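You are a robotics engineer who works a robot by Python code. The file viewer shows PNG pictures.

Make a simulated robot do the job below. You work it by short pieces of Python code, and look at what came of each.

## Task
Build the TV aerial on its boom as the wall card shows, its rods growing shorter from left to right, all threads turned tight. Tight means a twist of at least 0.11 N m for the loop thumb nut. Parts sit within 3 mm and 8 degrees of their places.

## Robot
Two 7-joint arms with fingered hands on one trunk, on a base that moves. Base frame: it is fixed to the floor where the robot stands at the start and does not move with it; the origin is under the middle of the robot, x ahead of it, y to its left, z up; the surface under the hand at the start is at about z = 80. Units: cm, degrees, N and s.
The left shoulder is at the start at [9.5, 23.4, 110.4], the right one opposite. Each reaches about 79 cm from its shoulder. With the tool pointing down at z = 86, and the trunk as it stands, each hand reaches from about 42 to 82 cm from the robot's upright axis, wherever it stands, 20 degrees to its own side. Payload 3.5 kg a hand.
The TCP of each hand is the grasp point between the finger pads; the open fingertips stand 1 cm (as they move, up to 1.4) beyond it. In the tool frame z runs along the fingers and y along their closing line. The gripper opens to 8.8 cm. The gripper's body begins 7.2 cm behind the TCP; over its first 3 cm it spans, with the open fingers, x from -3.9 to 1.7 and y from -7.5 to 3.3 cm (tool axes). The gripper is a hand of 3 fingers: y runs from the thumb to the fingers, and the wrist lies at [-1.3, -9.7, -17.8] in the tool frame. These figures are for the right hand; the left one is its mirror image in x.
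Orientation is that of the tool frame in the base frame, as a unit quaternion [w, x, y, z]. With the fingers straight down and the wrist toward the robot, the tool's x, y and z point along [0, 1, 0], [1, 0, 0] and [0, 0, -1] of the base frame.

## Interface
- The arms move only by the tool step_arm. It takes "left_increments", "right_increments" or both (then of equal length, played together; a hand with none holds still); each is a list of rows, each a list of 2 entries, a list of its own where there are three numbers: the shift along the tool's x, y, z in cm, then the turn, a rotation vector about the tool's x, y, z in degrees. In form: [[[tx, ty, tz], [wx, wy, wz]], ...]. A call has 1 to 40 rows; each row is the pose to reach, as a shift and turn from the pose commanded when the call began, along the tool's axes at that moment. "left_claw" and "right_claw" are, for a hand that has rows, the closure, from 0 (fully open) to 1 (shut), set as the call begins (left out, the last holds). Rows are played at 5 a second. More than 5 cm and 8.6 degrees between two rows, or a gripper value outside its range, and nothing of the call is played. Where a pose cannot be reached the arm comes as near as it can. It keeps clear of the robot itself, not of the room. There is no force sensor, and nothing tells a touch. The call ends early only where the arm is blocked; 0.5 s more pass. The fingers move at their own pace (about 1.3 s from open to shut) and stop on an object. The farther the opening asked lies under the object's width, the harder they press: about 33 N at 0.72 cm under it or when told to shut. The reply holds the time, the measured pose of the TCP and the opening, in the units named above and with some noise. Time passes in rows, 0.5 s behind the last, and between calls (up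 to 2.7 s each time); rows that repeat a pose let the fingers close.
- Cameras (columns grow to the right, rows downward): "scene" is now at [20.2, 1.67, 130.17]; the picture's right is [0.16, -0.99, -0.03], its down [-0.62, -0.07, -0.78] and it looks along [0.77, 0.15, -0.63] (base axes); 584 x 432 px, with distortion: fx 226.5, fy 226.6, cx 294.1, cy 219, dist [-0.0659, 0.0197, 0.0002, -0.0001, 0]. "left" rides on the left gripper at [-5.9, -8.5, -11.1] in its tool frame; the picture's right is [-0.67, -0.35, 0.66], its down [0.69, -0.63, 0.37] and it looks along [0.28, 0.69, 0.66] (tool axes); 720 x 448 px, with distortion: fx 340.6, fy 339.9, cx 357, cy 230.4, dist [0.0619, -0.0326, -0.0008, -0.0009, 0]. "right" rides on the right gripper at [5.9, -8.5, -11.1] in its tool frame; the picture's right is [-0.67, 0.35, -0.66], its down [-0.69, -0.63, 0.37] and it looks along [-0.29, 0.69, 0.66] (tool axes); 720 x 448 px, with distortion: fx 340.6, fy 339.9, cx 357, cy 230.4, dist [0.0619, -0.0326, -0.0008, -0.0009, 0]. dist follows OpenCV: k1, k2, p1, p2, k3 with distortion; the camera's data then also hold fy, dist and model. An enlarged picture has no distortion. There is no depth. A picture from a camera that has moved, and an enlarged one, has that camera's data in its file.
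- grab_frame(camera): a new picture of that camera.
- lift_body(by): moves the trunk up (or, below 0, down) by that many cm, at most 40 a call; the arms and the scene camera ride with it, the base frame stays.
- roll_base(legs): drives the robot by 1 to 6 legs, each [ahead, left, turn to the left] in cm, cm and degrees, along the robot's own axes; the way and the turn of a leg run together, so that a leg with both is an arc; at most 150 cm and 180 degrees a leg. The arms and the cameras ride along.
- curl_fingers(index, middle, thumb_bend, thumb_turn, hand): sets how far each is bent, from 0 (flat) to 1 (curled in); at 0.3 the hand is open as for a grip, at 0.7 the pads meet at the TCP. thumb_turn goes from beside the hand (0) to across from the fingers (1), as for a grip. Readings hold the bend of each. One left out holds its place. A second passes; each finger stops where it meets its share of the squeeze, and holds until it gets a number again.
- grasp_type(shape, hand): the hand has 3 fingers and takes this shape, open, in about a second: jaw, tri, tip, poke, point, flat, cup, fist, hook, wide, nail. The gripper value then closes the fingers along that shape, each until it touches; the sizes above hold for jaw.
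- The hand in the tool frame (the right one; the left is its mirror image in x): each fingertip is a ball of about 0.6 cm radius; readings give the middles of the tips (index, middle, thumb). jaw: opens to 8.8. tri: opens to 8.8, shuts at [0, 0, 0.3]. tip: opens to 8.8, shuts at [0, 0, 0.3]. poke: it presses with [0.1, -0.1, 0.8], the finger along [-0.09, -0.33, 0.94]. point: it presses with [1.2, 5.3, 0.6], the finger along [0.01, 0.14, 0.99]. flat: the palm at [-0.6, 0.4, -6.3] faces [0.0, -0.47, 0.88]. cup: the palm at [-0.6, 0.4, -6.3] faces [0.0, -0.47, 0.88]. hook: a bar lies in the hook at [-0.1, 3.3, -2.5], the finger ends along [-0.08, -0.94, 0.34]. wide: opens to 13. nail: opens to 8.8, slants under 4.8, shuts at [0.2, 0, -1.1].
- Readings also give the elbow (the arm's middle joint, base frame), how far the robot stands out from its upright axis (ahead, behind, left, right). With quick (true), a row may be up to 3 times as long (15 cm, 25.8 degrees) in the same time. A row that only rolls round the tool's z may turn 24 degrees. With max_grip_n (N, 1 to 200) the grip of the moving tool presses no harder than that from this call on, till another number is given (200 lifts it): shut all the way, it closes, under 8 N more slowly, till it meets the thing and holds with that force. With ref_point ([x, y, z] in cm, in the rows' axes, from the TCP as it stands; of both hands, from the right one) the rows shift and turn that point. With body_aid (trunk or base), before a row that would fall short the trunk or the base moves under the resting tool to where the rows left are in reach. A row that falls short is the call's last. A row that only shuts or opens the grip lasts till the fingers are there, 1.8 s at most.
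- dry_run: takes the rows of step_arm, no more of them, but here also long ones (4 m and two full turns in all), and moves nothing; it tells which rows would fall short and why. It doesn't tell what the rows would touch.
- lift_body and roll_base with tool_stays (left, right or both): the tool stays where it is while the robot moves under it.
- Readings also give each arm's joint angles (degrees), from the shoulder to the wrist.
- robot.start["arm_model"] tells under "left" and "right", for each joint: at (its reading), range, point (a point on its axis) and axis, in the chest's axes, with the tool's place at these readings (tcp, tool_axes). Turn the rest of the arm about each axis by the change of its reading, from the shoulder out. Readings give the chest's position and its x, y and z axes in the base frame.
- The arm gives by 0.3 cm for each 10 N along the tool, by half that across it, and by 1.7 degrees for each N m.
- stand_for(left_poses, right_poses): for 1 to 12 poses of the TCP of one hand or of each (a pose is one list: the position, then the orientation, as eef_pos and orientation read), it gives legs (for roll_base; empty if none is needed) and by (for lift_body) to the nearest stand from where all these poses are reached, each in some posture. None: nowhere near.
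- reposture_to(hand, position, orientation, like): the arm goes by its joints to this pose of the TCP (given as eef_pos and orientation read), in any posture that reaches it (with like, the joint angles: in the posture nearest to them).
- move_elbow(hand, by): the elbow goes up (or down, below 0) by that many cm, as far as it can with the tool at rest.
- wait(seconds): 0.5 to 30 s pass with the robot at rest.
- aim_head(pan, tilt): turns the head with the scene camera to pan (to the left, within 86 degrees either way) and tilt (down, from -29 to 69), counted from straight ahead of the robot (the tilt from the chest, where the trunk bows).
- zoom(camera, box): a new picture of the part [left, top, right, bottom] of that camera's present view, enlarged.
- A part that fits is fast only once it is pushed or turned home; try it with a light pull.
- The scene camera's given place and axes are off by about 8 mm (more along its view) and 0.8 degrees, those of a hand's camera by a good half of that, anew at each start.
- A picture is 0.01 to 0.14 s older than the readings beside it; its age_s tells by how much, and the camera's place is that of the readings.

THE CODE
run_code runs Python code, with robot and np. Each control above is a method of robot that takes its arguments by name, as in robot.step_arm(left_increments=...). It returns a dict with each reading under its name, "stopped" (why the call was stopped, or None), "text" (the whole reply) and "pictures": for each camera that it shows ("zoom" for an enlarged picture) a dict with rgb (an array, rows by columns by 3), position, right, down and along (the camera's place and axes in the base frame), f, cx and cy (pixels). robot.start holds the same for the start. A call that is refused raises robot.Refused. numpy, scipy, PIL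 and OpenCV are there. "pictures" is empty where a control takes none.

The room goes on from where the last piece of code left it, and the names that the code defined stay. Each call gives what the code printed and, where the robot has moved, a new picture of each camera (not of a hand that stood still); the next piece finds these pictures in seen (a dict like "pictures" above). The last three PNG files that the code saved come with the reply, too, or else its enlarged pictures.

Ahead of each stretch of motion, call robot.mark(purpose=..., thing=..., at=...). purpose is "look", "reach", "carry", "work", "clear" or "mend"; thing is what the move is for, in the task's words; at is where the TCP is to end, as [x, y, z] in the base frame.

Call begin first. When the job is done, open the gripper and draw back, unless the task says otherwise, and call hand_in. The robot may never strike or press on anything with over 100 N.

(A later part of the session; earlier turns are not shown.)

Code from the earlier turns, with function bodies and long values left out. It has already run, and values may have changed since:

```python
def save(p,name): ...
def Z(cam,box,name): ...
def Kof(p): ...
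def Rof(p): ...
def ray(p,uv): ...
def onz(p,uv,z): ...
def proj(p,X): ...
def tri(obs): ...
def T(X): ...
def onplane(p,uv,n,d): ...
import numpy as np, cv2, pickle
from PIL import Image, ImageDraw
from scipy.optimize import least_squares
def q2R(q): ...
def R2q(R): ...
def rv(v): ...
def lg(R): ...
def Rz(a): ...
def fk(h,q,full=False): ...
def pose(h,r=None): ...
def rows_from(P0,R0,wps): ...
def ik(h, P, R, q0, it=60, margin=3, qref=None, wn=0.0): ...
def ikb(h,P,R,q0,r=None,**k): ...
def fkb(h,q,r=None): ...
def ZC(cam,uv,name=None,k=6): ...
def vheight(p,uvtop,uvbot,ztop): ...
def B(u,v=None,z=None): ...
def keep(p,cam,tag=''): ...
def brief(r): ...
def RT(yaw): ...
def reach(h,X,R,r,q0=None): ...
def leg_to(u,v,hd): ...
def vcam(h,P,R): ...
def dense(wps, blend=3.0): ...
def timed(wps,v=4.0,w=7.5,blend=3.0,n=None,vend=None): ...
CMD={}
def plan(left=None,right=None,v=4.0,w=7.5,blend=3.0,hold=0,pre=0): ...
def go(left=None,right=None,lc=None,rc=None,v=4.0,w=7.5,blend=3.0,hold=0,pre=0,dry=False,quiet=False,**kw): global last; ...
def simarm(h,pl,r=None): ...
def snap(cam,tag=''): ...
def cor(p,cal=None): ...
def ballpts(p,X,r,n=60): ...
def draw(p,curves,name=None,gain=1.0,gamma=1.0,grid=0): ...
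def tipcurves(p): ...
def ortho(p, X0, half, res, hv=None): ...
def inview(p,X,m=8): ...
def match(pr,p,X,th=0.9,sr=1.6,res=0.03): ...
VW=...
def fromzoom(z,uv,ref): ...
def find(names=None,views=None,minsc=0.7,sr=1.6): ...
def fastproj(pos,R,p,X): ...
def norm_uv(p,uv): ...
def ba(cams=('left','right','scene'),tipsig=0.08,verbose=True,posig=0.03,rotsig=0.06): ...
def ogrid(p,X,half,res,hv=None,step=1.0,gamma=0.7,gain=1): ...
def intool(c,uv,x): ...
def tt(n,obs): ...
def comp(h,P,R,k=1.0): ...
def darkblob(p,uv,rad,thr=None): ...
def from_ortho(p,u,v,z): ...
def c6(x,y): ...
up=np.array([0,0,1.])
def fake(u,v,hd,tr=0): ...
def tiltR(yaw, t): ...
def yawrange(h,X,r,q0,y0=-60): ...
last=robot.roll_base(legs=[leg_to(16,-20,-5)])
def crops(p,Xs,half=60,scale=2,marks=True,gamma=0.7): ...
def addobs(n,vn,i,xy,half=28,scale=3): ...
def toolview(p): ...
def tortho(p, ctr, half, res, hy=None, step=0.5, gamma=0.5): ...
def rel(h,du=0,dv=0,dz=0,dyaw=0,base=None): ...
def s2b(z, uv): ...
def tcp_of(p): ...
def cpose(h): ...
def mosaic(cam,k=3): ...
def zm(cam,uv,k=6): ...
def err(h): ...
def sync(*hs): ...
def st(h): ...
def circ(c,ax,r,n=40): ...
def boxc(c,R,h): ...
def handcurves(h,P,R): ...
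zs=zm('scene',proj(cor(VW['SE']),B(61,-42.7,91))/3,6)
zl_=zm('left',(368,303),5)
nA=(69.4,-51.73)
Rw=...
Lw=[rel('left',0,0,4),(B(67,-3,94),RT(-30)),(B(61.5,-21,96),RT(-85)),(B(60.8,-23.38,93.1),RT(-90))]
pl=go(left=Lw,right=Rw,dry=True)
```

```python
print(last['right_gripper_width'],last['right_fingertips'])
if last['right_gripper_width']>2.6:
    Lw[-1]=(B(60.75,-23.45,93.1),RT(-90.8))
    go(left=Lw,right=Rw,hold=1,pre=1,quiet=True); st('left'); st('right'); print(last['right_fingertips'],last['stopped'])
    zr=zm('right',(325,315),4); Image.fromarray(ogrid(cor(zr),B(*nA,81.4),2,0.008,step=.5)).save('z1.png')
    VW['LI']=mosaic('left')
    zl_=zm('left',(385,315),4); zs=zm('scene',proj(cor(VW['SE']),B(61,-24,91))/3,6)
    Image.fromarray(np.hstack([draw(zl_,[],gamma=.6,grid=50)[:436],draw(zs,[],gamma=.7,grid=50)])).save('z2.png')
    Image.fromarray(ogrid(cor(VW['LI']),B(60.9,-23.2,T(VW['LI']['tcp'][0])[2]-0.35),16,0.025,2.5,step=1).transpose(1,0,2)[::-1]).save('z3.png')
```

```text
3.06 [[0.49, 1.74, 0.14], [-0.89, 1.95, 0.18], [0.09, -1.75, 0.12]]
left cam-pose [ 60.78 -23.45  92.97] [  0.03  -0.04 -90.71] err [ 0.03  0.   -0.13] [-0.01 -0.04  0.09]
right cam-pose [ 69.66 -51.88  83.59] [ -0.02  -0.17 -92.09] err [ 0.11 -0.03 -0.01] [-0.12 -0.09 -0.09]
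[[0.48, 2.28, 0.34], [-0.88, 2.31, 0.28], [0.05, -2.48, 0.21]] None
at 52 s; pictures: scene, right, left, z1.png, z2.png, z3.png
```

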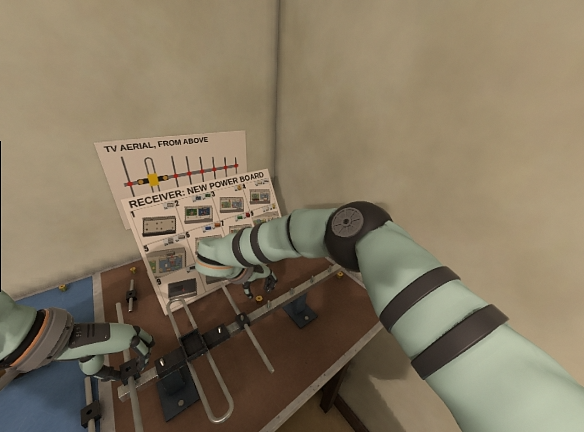

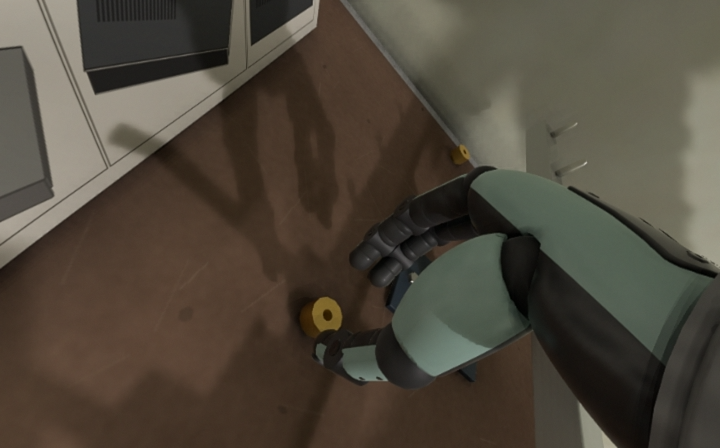

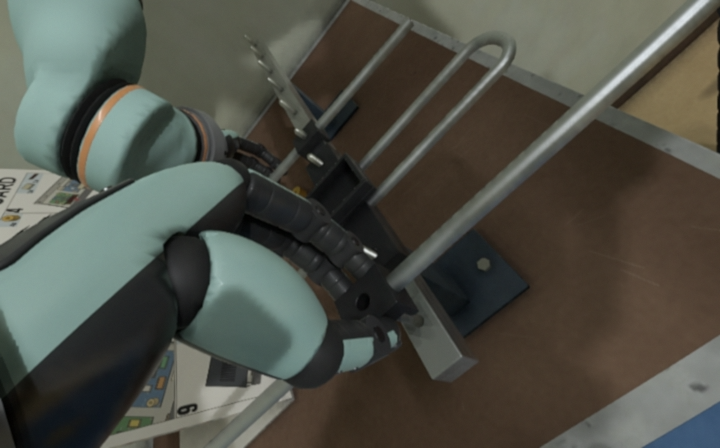

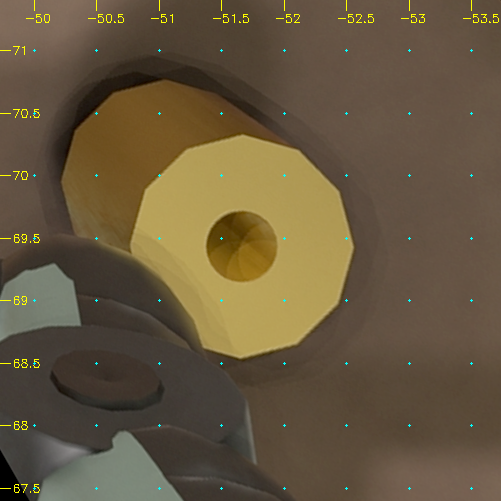

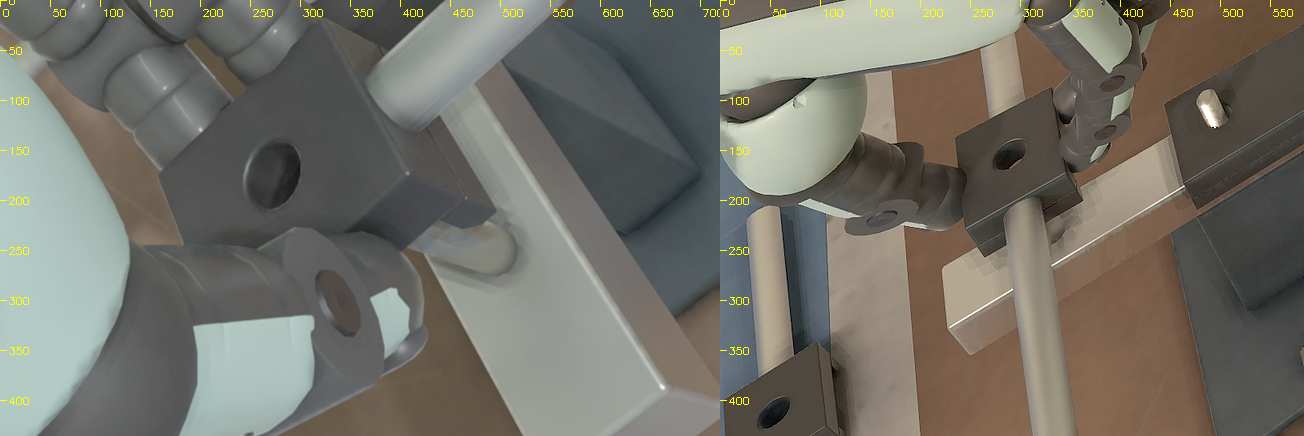

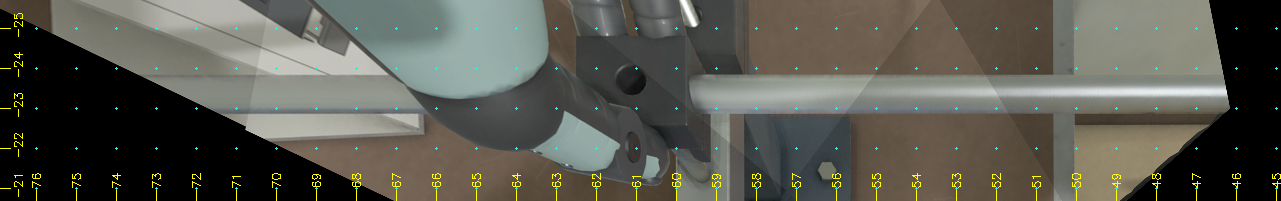

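```python
cl,cs_=cor(zl_),cor(zs)
print('hole L',T(onz(cl,(272,175),93.12)),'hole S',T(onz(cs_,(290,154),93.12)),'s1 S',T(onz(cs_,(485,96),91.05)))
Image.fromarray(np.hstack([ogrid(cl,B(60.9,-23.2,88.85),1.5,0.006,step=.5),ogrid(cl,B(60.9,-23.2,93.12),1.5,0.006,step=.5,gamma=.5)])).save('z2.png')
```

```text
hole L [ 60.87 -23.32  93.12] hole S [ 60.75 -23.4   93.12] s1 S [ 60.7  -27.55  91.05]
at 52 s; pictures: z2.png
```

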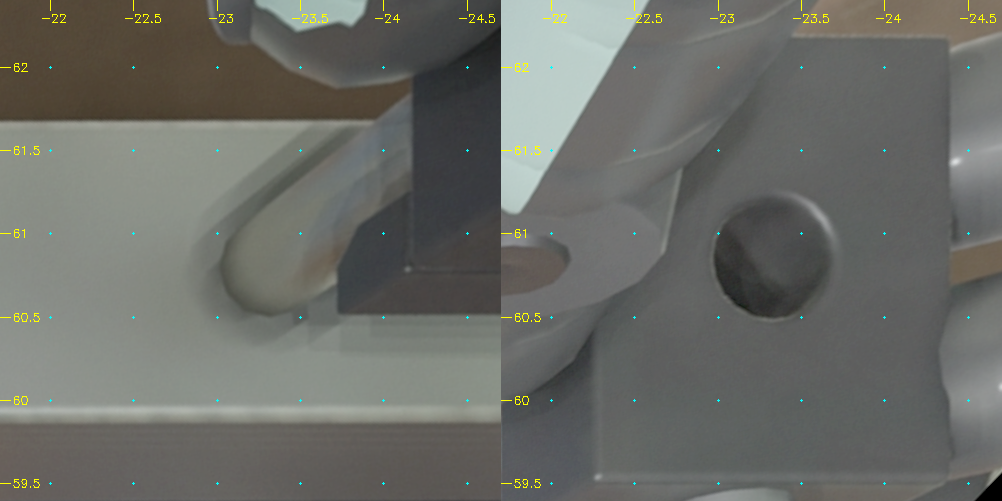

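```python
go(left=[rel('left',-0.05,0.02,-1.8)],right=[rel('right',-0.06,0.06,-2.36)],v=0.8,quiet=True); st('right'); st('left')
zs=zm('scene',proj(cor(VW['SE']),B(61,-24,91))/3,6); draw(zs,[],'z2.png',gamma=.7,grid=50)
```

```text
right cam-pose [ 69.57 -51.74  81.11] [ -0.    -0.03 -92.04] err [ 0.08  0.05 -0.13] [-0.02 -0.02 -0.04]
left cam-pose [ 60.83 -23.28  91.11] [ -0.1   -0.09 -90.6 ] err [ 0.13  0.15 -0.19] [-0.12  0.    0.2 ]
at 54 s; pictures: scene, right, left, z2.png
```

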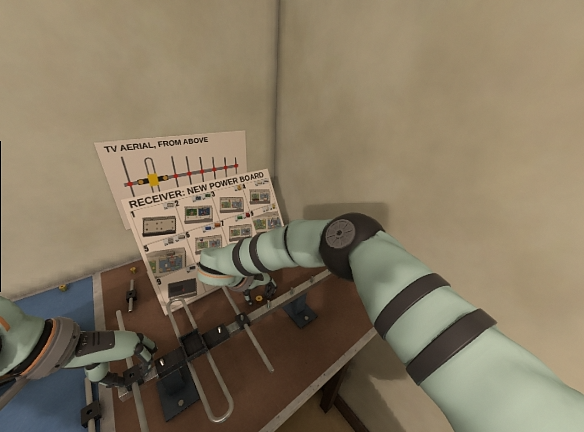

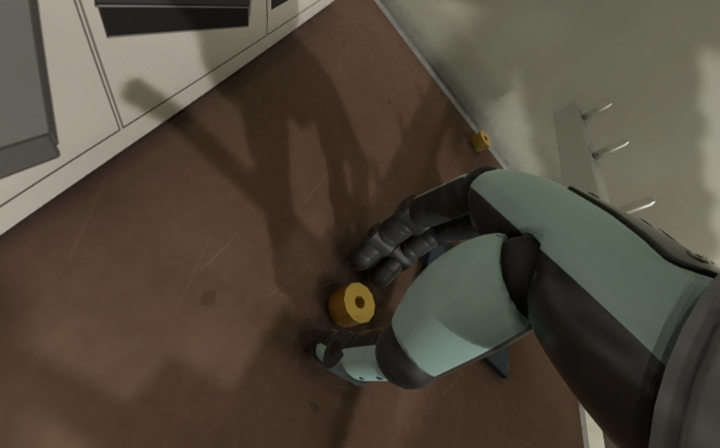

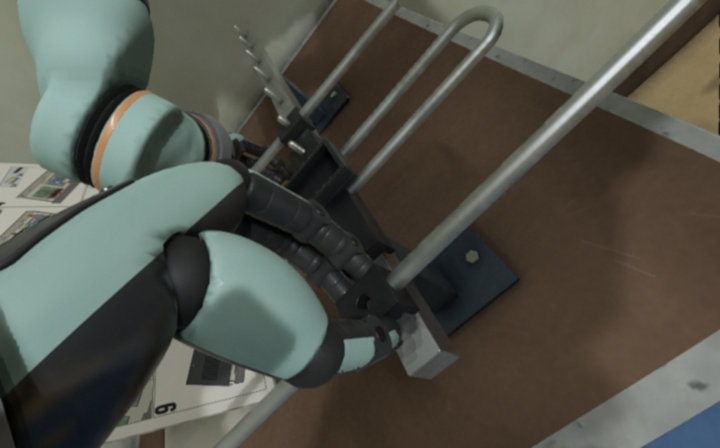

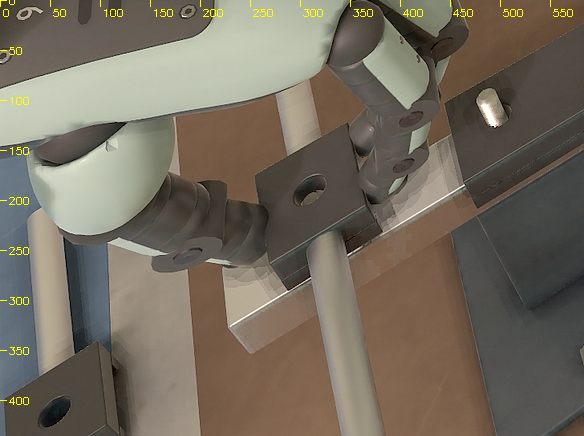

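```python
go(left=[rel('left',-0.03,-0.03,-1.17)],right=[rel('right',0,0,0.04)],v=0.6,rc=1.0,hold=1,max_grip_n=15,quiet=True); st('right'); st('left'); print(last['left_fingertips'],last['right_fingertips'],last['right_gripper_width'])
zr=zm('right',(355,303),6); draw(cor(zr),tipcurves(cor(zr)),'z1.png',gamma=.7)
Image.fromarray(tortho(zr,(0,0,T(zr['tcp'][0])[2]-81.4),2,0.008,2,gamma=.7)).save('z2.png')
```

```text
right cam-pose [ 69.68 -51.75  81.21] [  0.03  -0.17 -91.96] err [ 0.19  0.04 -0.07] [-0.09 -0.13  0.04]
left cam-pose [ 60.7  -23.32  89.94] [ -0.1   -0.12 -90.73] err [ 0.03  0.14 -0.19] [-0.14 -0.01  0.07]
[[-0.51, 1.35, 0.31], [0.97, 1.3, 0.37], [0.06, -1.58, 0.19]] [[0.45, 0.73, 0.24], [-0.92, 0.86, 0.45], [0.04, -1.35, 0.29]] 0.84
at 55 s; pictures: scene, right, left, z1.png, z2.png
```

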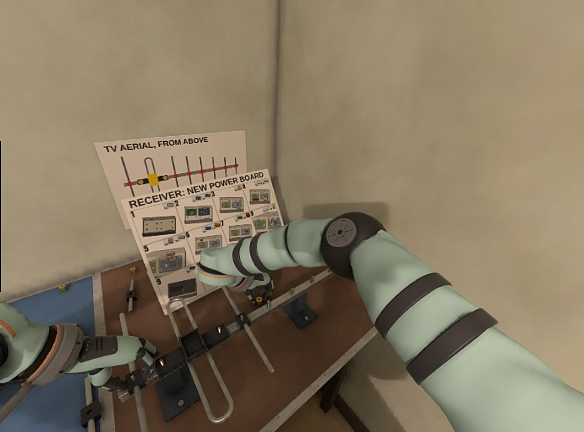

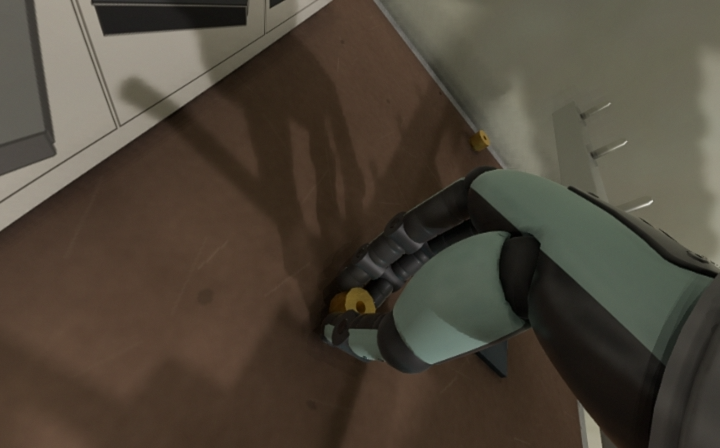

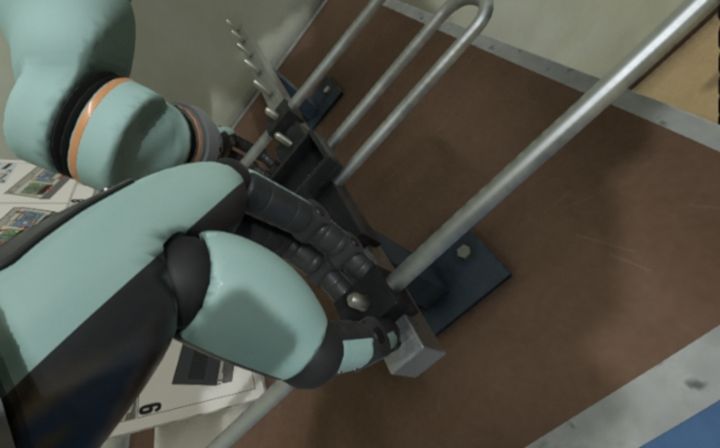

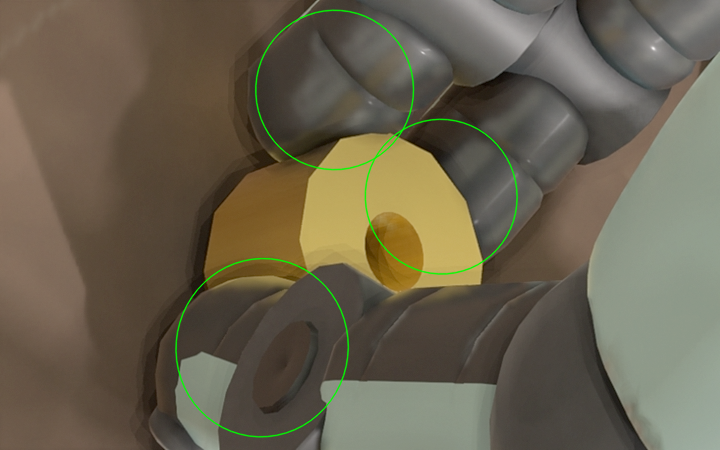

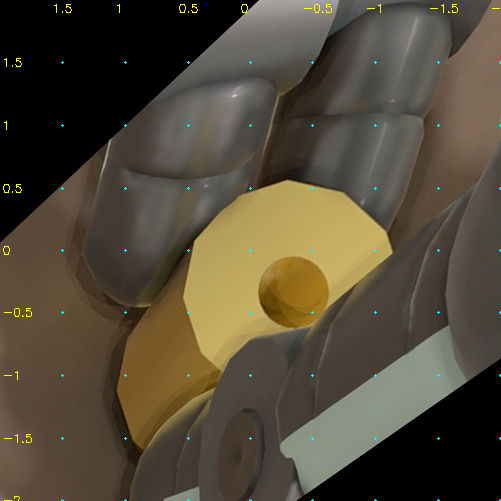

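```python
NUT=np.array([-0.34,-0.33,-0.19])
def about(X,yaw,off):   # TCP pose that puts tool point off at X
    R=RT(yaw); return (B(X)-R@np.array(off),R)
s1=(60.82,-27.5)
def tryrange(h,pre,xy,z,y0,y1,off):
    wps=pre+[about((*xy,z),y,off) for y in np.arange(y0,y1-1,-10)]
    d=robot.dry_run(**{h+'_increments':rows_from(*CMD[h],wps)}); print(y0,y1,len(pre),d['text'].split('\n')[0])
for y0 in (20,35):
    pre=[rel('right',0,0,13),about((62,-35,96),-30,NUT)]
    tryrange('right',pre,s1,92,y0,-200,NUT)
```

```text
20 -200 2 right hand would fall short: row 10, 11, 12, 13, 14, 15, 16, 17, 18, 19, 20, 21, 22, 23, 24, 25 (row 10: the arm would meet the other arm; short by 0.1 cm and 12.0 degrees; another posture of the arm reaches the last pose; with body_aid the robot looks for a place from which the rows are in reach)
35 -200 2 right hand would fall short: row 11, 12, 13, 14, 15, 16, 17, 18, 19, 20, 21, 22, 23, 24, 25, 26 (row 11: the arm would meet the other arm; short by 0.1 cm and 7.0 degrees; another posture of the arm reaches the last pose; with body_aid the robot looks for a place from which the rows are in reach)
at 55 s; pictures: scene
```

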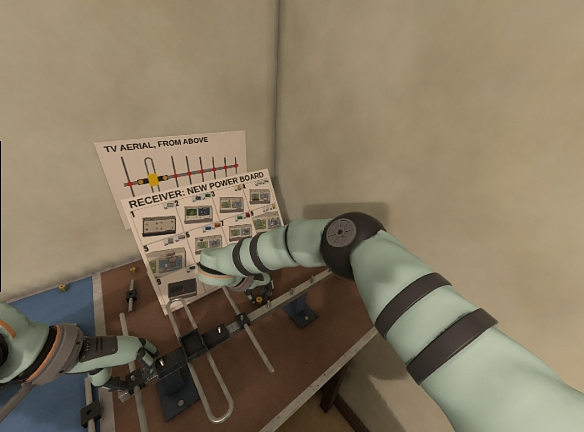

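```python
Lpark=(B(55,8,95),RT(-70))
def tryrange(h,pre,xy,z,y0,y1,off,other=None):
    wps=pre+[about((*xy,z),y,off) for y in np.arange(y0,y1-1,-10)]
    a={h+'_increments':rows_from(*CMD[h],wps)}
    if other:
        o='left' if h=='right' else 'right'; a[o+'_increments']=rows_from(*CMD[o],[other]*len(wps))
    d=robot.dry_run(**a); print(y0,y1,len(pre),[l for l in d['text'].split('\n') if 'fingertips' not in l])
for y0 in (30,45):
    tryrange('right',pre,s1,92,y0,-200,NUT,Lpark)
tryrange('right',pre,(60.82,-37.88),92,30,-200,NUT,Lpark)
q=np.array(last['right_joint angles'])
for P,R in timed([CMD['right']]+pre+[about((*s1,92),30,NUT)]): q,a,b=ikb('right',P,R,q)
for y in range(30,-200,-10):
    q,a,b=ikb('right',*about((*s1,91),y,NUT),q)
    if y%30==0: print(y,q.round(0),round(a+b,1),T(fkb('right',q)[2][3]).round(0))
```

```text
30 -200 2 ['every row is in reach']
45 -200 2 ['every row is in reach']
30 -200 2 ['every row is in reach']
30 [ 122.   35. -103.  110. -126.   45. -122.] 0.0 [ 43. -56. 122.]
0 [ 126.   28. -103.  110. -134.   69.  -96.] 0.0 [ 44. -52. 123.]
-30 [ 129.   19. -103.  102. -129.   88.  -82.] 0.0 [ 45. -47. 123.]
-60 [ 130.   11. -104.   88. -120.  104.  -73.] 0.0 [ 45. -43. 122.]
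-90 [ 129.    4. -105.   72. -112.  119.  -65.] 0.0 [ 45. -40. 120.]
-120 [ 126.   -1. -108.   55. -105.  132.  -57.] 0.0 [ 46. -39. 118.]
-150 [ 121.   -2. -107.   44. -100.  141.  -43.] 0.0 [ 46. -39. 115.]
-180 [114.   4. -95.  45. -95. 136.  -9.] 0.0 [ 47. -43. 113.]
at 55 s; pictures: scene
```

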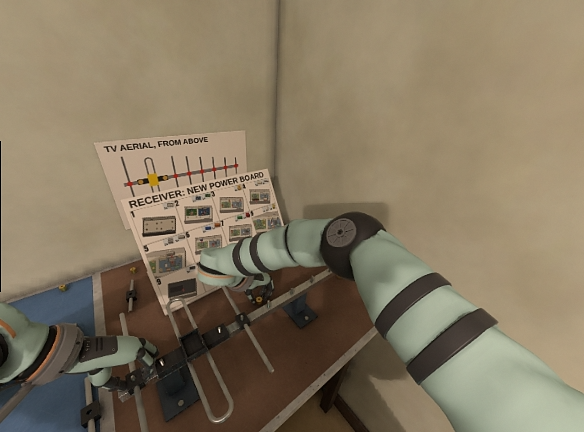

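```python
robot.mark(purpose='carry',thing='loop thumb nut',at=[float(x) for x in about((*s1,92.2),30,NUT)[0]])
go(left=[rel('left',0,0,0.02)],lc=0.63,quiet=True); print(last['left_gripper_width'],last['left_fingertips'])
Lw=[rel('left',0,0,3.5),(B(58,-8,97),RT(-80)),Lpark]
Rw=[rel('right',0,0,6),(B(68,-50,95),RT(-80)),about((62,-33,96.5),0,NUT),about((*s1,93.3),30,NUT)]
go(left=Lw,right=Rw,hold=1,quiet=True); st('right'); print(last['stopped'],last['right_joint angles'],last['right_fingertips'])
zr=zm('right',(345,315),5); zl_=zm('left',proj(cor(dict(robot.grab_frame(camera='left')['pictures']['left'],cam='left')),B(*s1,91.8)),8); zs=zm('scene',proj(cor(VW['SE']),B(*s1,91.8))/3,7)
draw(zr,[],'z1.png',gamma=.7,grid=50); draw(zl_,[],'z2.png',gamma=.7,grid=50); draw(zs,[],'z3.png',gamma=.7,grid=50)
```

```text
3.26 [[-0.46, 2.17, 0.31], [0.94, 2.06, 0.18], [-0.07, -2.26, 0.23]]
right cam-pose [ 61.03 -26.96  93.11] [-0.04 -0.06 29.96] err [0.1  0.08 0.  ] [-0.03 -0.06 -0.04]
None [122.4, 36.9, -99.6, 110.7, -122.8, 48.4, -127.0] [[0.47, 0.09, 0.18], [-1.22, 0.95, 0.26], [0.02, -1.08, 0.16]]
at 62 s; pictures: scene, right, left, z1.png, z2.png, z3.png
```

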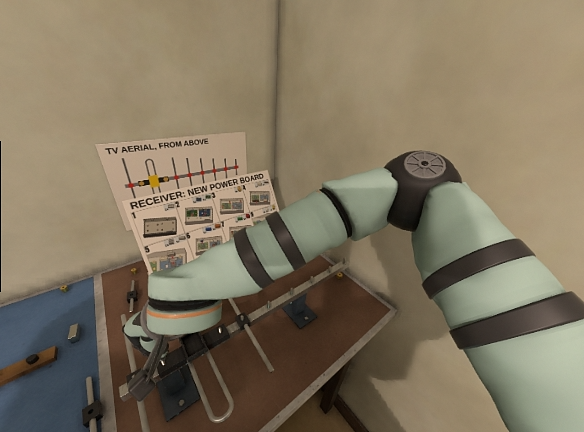

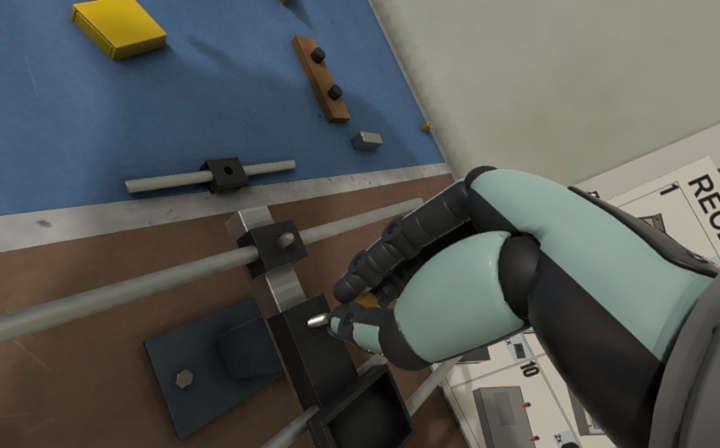

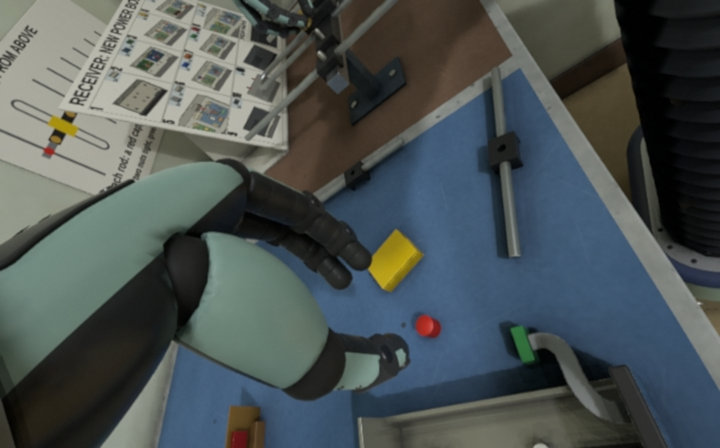

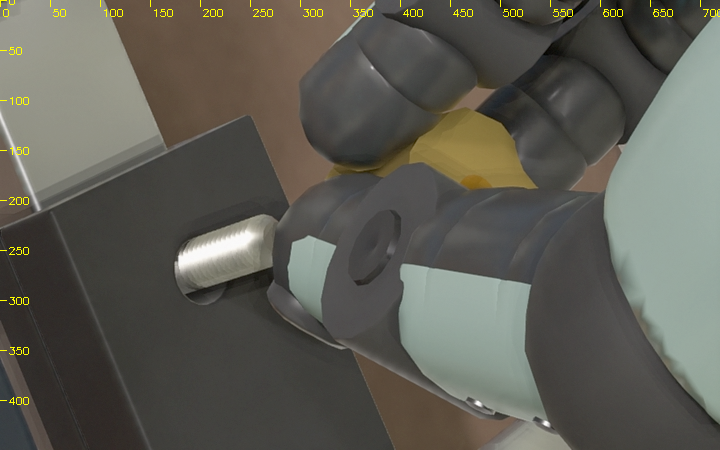

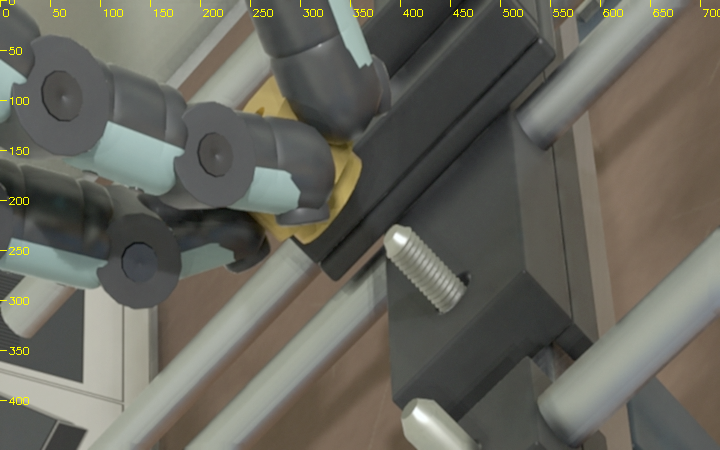

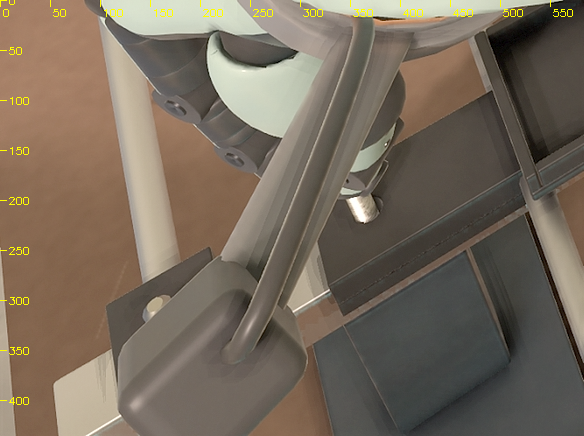

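```python
def nutcurves(top,ax=np.array([0,0,1.]),r=0.89,h=1.1,col=(0,255,0)):
    return [(circ(top,ax,r),col),(circ(top,ax,0.28),col),(circ(top-ax*h,ax,r),col),(circ(top-ax*1.4,ax,0.65),(255,0,255))]
P,R=zr['tcp']; top=P+R@np.array([-0.78,-0.33,-0.19]); print(T(top))
stud=[(circ(B(*s1,91.05),up,0.16),(255,0,0)),(circ(B(*s1,89.85),up,0.25),(255,0,0))]
a=draw(cor(zr),nutcurves(top)+stud,gamma=.7); b=draw(cor(zl_),nutcurves(top)+stud,gamma=.7)
Image.fromarray(a[50:350,150:600]).resize((1125,750),Image.BICUBIC).save('z1.png'); Image.fromarray(b[40:340,180:500]).resize((800,750),Image.BICUBIC).save('z2.png')
Image.fromarray(tortho(zr,(-0.5,0,-0.19),1.5,0.005,1.5,gamma=.7,step=.25)).save('z3.png')
```

```text
[ 61.13 -27.81  93.3 ]
at 62 s; pictures: z1.png, z2.png, z3.png
```

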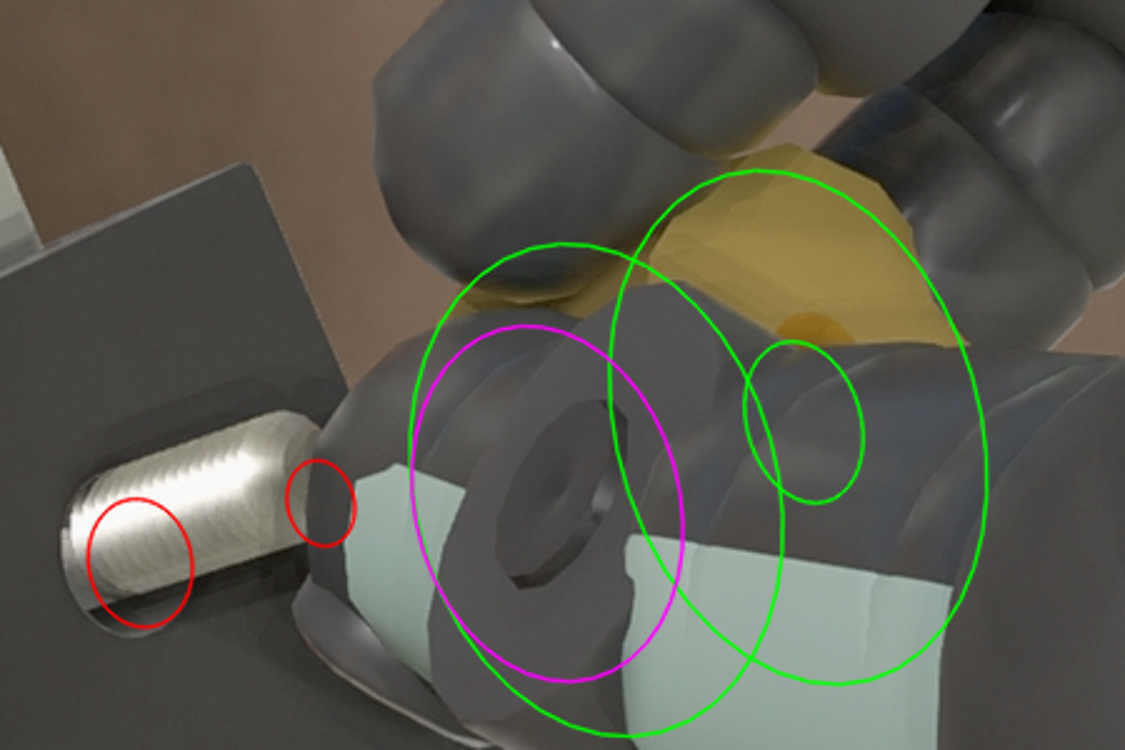

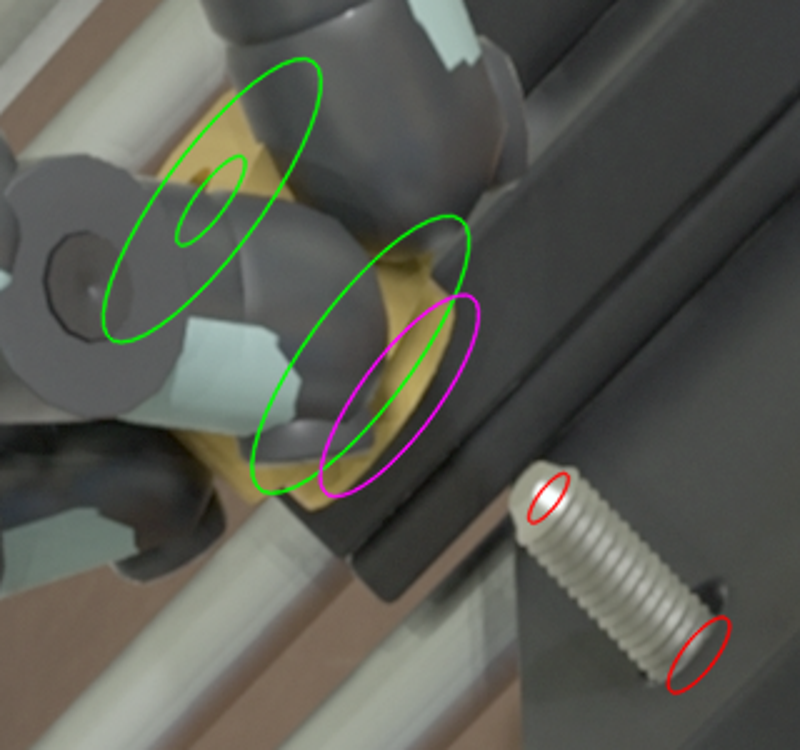

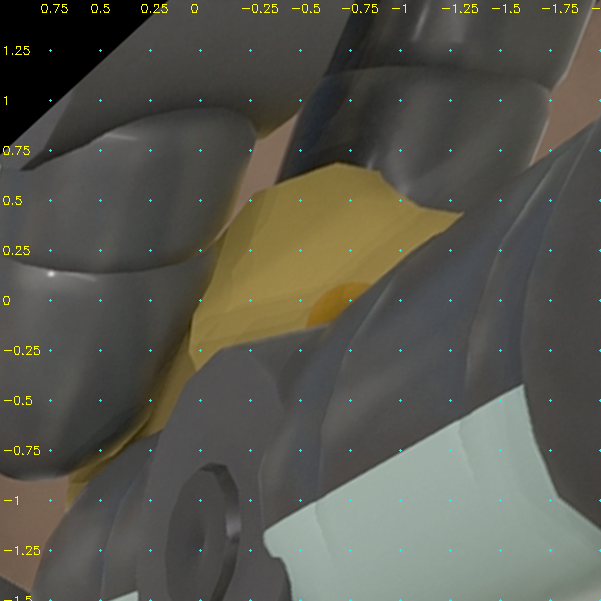

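```python
NUT=np.array([-0.79,-0.21,-0.19])
go(right=[rel('right',-0.40,0.35,-0.35),rel('right',-0.40,0.35,-1.15)],v=0.6,blend=0.1,quiet=True); st('right'); print(last['right_fingertips'])
def look_nut(xy,zs=91.8,name='z1.png'):
    global zr,zl_
    zr=zm('right',(345,315),5); zl_=zm('left',proj(cor(dict(robot.grab_frame(camera='left')['pictures']['left'],cam='left')),B(*xy,zs)),8)
    P,R=zr['tcp']; top=P+R@NUT; print('nut top',T(top))
    stud=[(circ(B(*xy,91.1),up,0.16),(255,0,0))]
    Image.fromarray(np.hstack([draw(cor(zr),nutcurves(top)[:3]+stud,gamma=.7),draw(cor(zl_),stud,gamma=.7)])).save(name)
look_nut(s1)
```

```text
right cam-pose [ 60.6  -26.64  92.08] [-0.08 -0.1  30.  ] err [0.06 0.05 0.12] [-0.05 -0.12 -0.  ]
[[0.5, 0.03, 0.14], [-0.77, 1.26, 0.47], [-0.28, -0.99, 0.12]]
nut top [ 60.81 -27.43  92.27]
at 63 s; pictures: scene, right, z1.png
```

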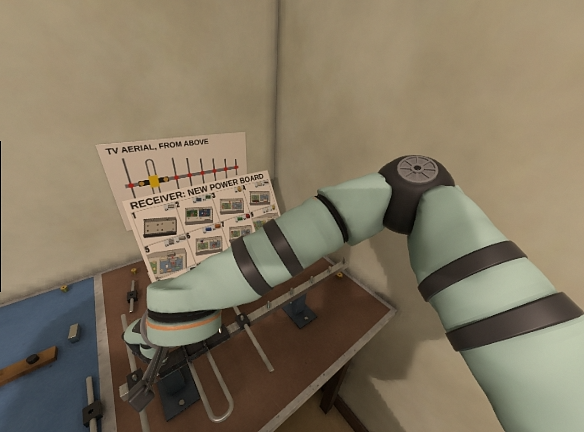

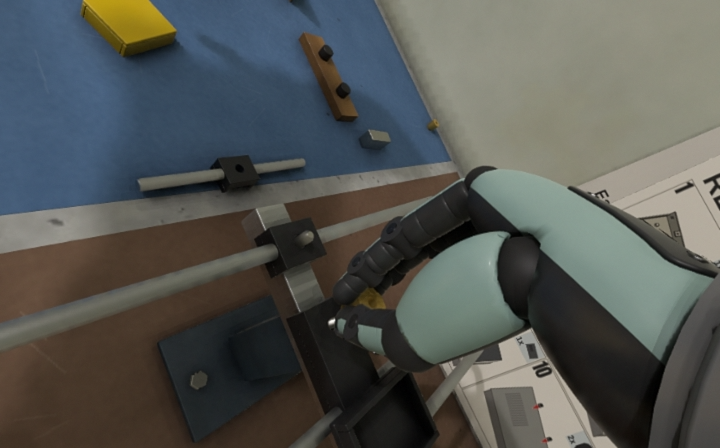

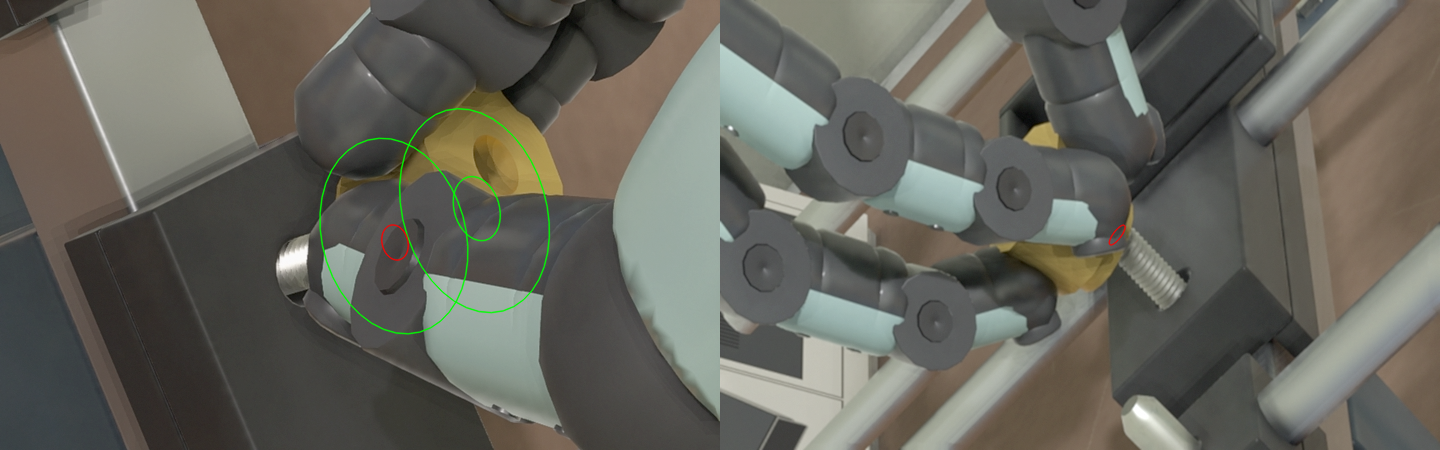

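```python
a=draw(cor(zr),[],gamma=.7); b=draw(cor(zl_),[],gamma=.7)
def up4(im,x0,y0,w,h,k=4):
    o=cv2.resize(im[y0:y0+h,x0:x0+w],None,fx=k,fy=k,interpolation=cv2.INTER_CUBIC)
    for x in range((x0+19)//20*20,x0+w,20): cv2.putText(o,str(x),((x-x0)*k-10,12),0,0.4,(255,255,0)); cv2.line(o,((x-x0)*k,14),((x-x0)*k,22),(255,255,0))
    for y in range((y0+19)//20*20,y0+h,20): cv2.putText(o,str(y),(0,(y-y0)*k+4),0,0.4,(255,255,0)); cv2.line(o,(26,(y-y0)*k),(34,(y-y0)*k),(255,255,0))
    return o
Image.fromarray(up4(a,320,70,260,160)).save('z1.png'); Image.fromarray(up4(b,260,110,220,210)).save('z2.png')
```

```text
at 63 s; pictures: z1.png, z2.png
```

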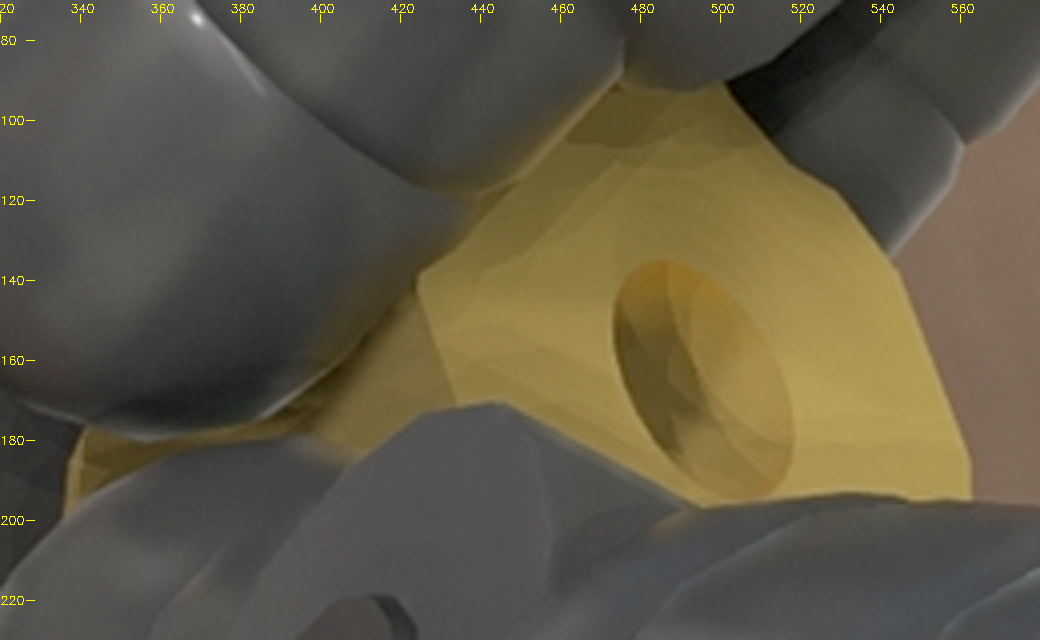

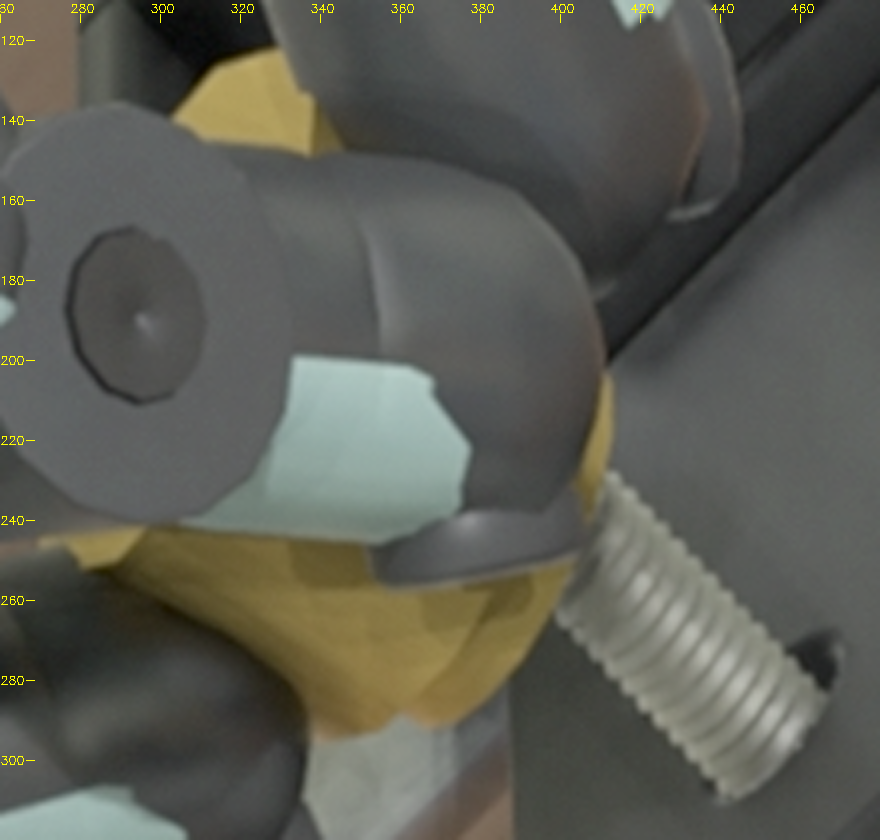

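```python
def fitcircles(obs,x0,prior=None):
    # obs: (camera, pixel list, depth below top, radius or index of free radius)
    def res(x):
        top=x[:3]; ax=rv([x[3],x[4],0])@up; out=[]
        for c,pts,d,r in obs:
            d=x[5+int(d[1:])] if isinstance(d,str) else d; r=x[5+int(r[1:])] if isinstance(r,str) else r
            cu=proj(c,circ(top-ax*d,ax,r,240)); s=np.linalg.norm(top-c['position'])/c['f']
            for p in pts:
                i=np.argmin(np.linalg.norm(cu-p,axis=1)); t=cu[(i+1)%239]-cu[(i-1)%239]; t/=np.linalg.norm(t); e=np.array(p)-cu[i]; out.append((e[0]*t[1]-e[1]*t[0])*s)
        return np.r_[out,prior(x) if prior else []]
    s=least_squares(res,x0,diff_step=None,x_scale=[.1,.1,.1,3,3]+[.05]*(len(x0)-5)); return s.x,res(s.x)
cr,cl=cor(zr),cor(zl_)
obs=[(cr,[(486,135),(473,152),(482,180),(505,195),(518,178),(505,148)],0,0.28),(cr,[(425,139),(434,171),(501,91),(518,111),(545,138),(563,186)],0,0.89),
     (cl,[(329,122),(314,126),(304,139),(338,140),(271,245),(281,252)],0,0.89),(cl,[(345,295),(359,288),(378,268)],1.15,0.89),(cl,[(368,292),(388,279),(398,263),(413,210)],1.45,'p0')]
x,r_=fitcircles(obs,np.r_[B(61.1,-27.3,92.3),0,15,0.75]); ax=rv([x[3],x[4],0])@up
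print(T(x[:3]),T(ax),np.degrees(np.arccos(ax[2])),x[5:],r_.round(2)); print('bottom',T(x[:3]-1.45*ax))
P,R=zr['tcp']; print('tool',R.T@(x[:3]-P),R.T@ax)
Image.fromarray(np.hstack([draw(cr,nutcurves(x[:3],ax)+stud,gamma=.7),draw(cl,nutcurves(x[:3],ax)+stud,gamma=.7)])).save('z1.png')
```

```text
[ 61.12 -27.21  92.5 ] [0.13 0.14 0.98] 11.042483702287411 [0.61] [-0.04 -0.08 -0.07 -0.01  0.09  0.06 -0.05 -0.04  0.07  0.12  0.08  0.09  0.03 -0.06 -0.03  0.15 -0.07 -0.06 -0.02  0.08  0.1  -0.12  0.03  0.08
  0.08]
bottom [ 60.93 -27.41  91.08]
tool [-0.75  0.17 -0.42] [ 0.05  0.18 -0.98]
at 63 s; pictures: z1.png
```

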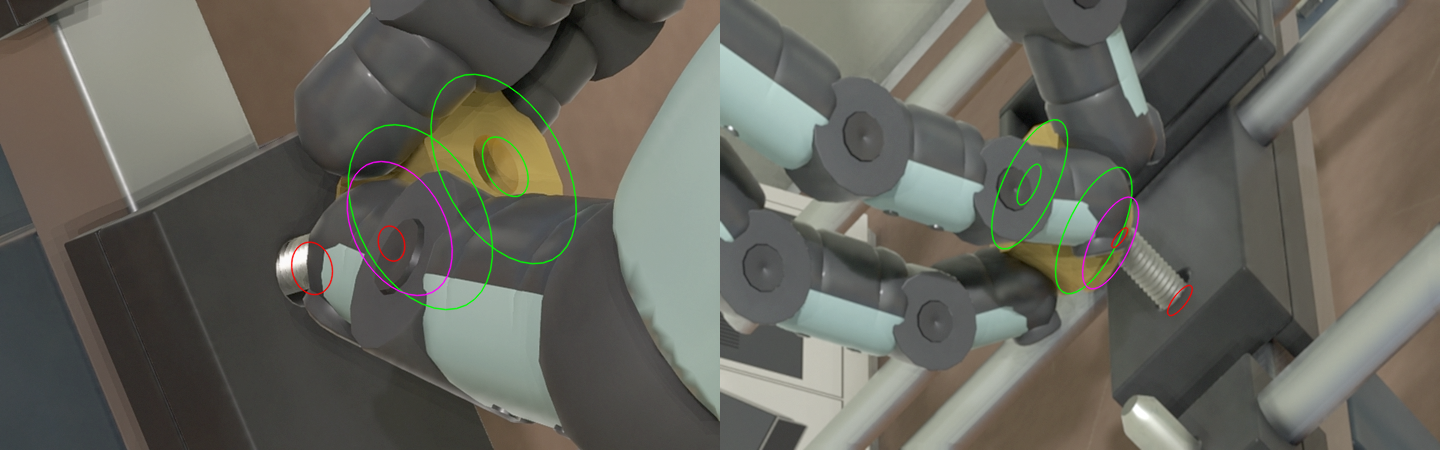

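```python
def fitcircles(obs,x0,prior=None):
    pre=[(c,[ray(c,p) for p in pts],d,r) for c,pts,d,r in obs]
    def res(x):
        top=x[:3]; ax=rv([x[3],x[4],0])@up; out=[]
        for c,rays,d,r in pre:
            d=x[5+int(d[1:])] if isinstance(d,str) else d; r=x[5+int(r[1:])] if isinstance(r,str) else r
            ctr=top-ax*d
            for o,v in rays:
                X=o+v*((ctr-o)@ax)/(v@ax); e=X-ctr; n=e/np.linalg.norm(e); t=np.cross(ax,n); m=np.cross(v,t); m/=np.linalg.norm(m)
                out.append((np.linalg.norm(e)-r)*abs(n@m))
        return np.r_[out,prior(x) if prior else []]
    s=least_squares(res,x0,x_scale=[.1,.1,.1,3,3]+[.05]*(len(x0)-5)); return s.x,res(s.x)
def shifted(c,X,uv):  # shift the camera sideways so that X lands on uv
    c=dict(c); o,v=ray(c,uv); d=X-o; c['position']=o+(d-v*(v@d)); return c
cl2=shifted(cl,B(*s1,89.85),(451,289)); cr2=shifted(cr,B(*s1,89.85),(298,262))
obs=[(cr2,)+obs[0][1:],(cr2,)+obs[1][1:],(cl2,)+obs[2][1:],(cl2,obs[3][1],'p1',0.89),(cl2,obs[4][1],'p2','p0')]
x,r_=fitcircles(obs,np.r_[B(61.1,-27.3,92.3),-10,15,0.75,1.15,1.45],prior=lambda x:[(x[5]-.72)*.5,(x[6]-1.15)*.5,(x[7]-1.45)*.5]); ax=rv([x[3],x[4],0])@up
print(T(x[:3]),T(ax),np.degrees(np.arccos(ax[2])),x[5:],r_.round(2)); print('bottom',T(x[:3]-x[7]*ax))
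P,R=zr['tcp']; print('tool',R.T@(x[:3]-P),R.T@ax)
Image.fromarray(np.hstack([draw(cr2,nutcurves(x[:3],ax)+stud,gamma=.7),draw(cl2,nutcurves(x[:3],ax)+stud,gamma=.7)])).save('z1.png')
```

```text
[ 61.3  -27.3   92.35] [0.16 0.13 0.98] 11.844552136486776 [0.68 1.15 1.45] [ 0.02 -0.01 -0.01 -0.01  0.02  0.01 -0.01 -0.03 -0.   -0.03  0.03  0.03  0.   -0.01 -0.04  0.03 -0.06  0.03 -0.01 -0.01  0.01 -0.01  0.01  0.
 -0.   -0.02 -0.    0.  ]
bottom [ 61.06 -27.49  90.93]
tool [-0.92  0.27 -0.26] [ 0.03  0.2  -0.98]
at 63 s; pictures: z1.png
```

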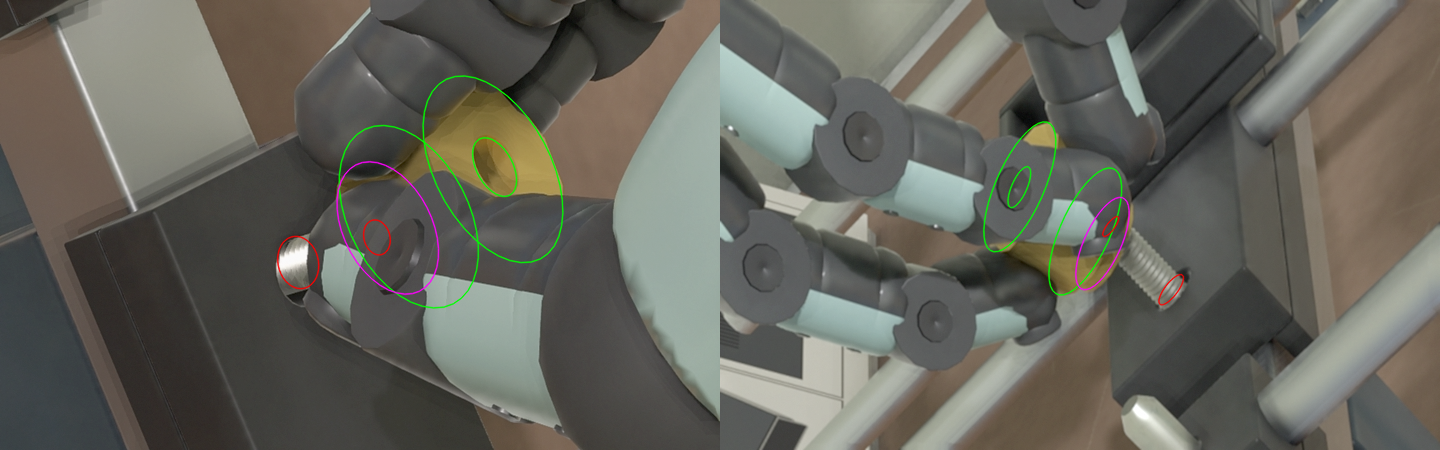

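```python
robot.mark(purpose='work',thing='loop thumb nut',at=[float(v) for v in CMD['right'][0]])
def rot_about(pose_,ctr,Rw,shift=np.zeros(3)):
    P,R=pose_; return (ctr+Rw@(P-ctr)+shift,Rw@R)
bot=x[:3]-1.45*ax; k_=np.cross(ax,up); Rw_=rv(k_/np.linalg.norm(k_)*np.degrees(np.arccos(ax[2])))
tgt=rot_about(CMD['right'],bot,Rw_,B(-0.2,0,0.0))
go(right=[tgt],v=0.5,w=4,quiet=True); st('right'); print(last['right_fingertips'])
NUT=np.array([-0.92,0.27,-0.26])
def look_nut(xy,zs=91.8,name='z1.png',top=None,ax=up):
    global zr,zl_
    zr=zm('right',(360,310),5); zl_=zm('left',proj(cor(dict(robot.grab_frame(camera='left')['pictures']['left'],cam='left')),B(*xy,zs)),8)
    top=B(*xy,92.35) if top is None else top
    stud=[(circ(B(*xy,89.85),up,0.25),(255,0,0))]
    Image.fromarray(np.hstack([draw(cor(zr),nutcurves(top,ax)[:3]+stud,gamma=.7),draw(cor(zl_),nutcurves(top,ax)[:3]+stud,gamma=.7)])).save(name)
look_nut(s1)
```

```text
right cam-pose [ 60.35 -26.8   92.01] [ 7.41 -9.32 29.81] err [0.18 0.02 0.05] [-0.09  0.   -0.09]
[[0.55, -0.16, 0.2], [-0.94, 0.42, 0.43], [-0.25, -0.58, 0.18]]
at 65 s; pictures: scene, right, z1.png
```

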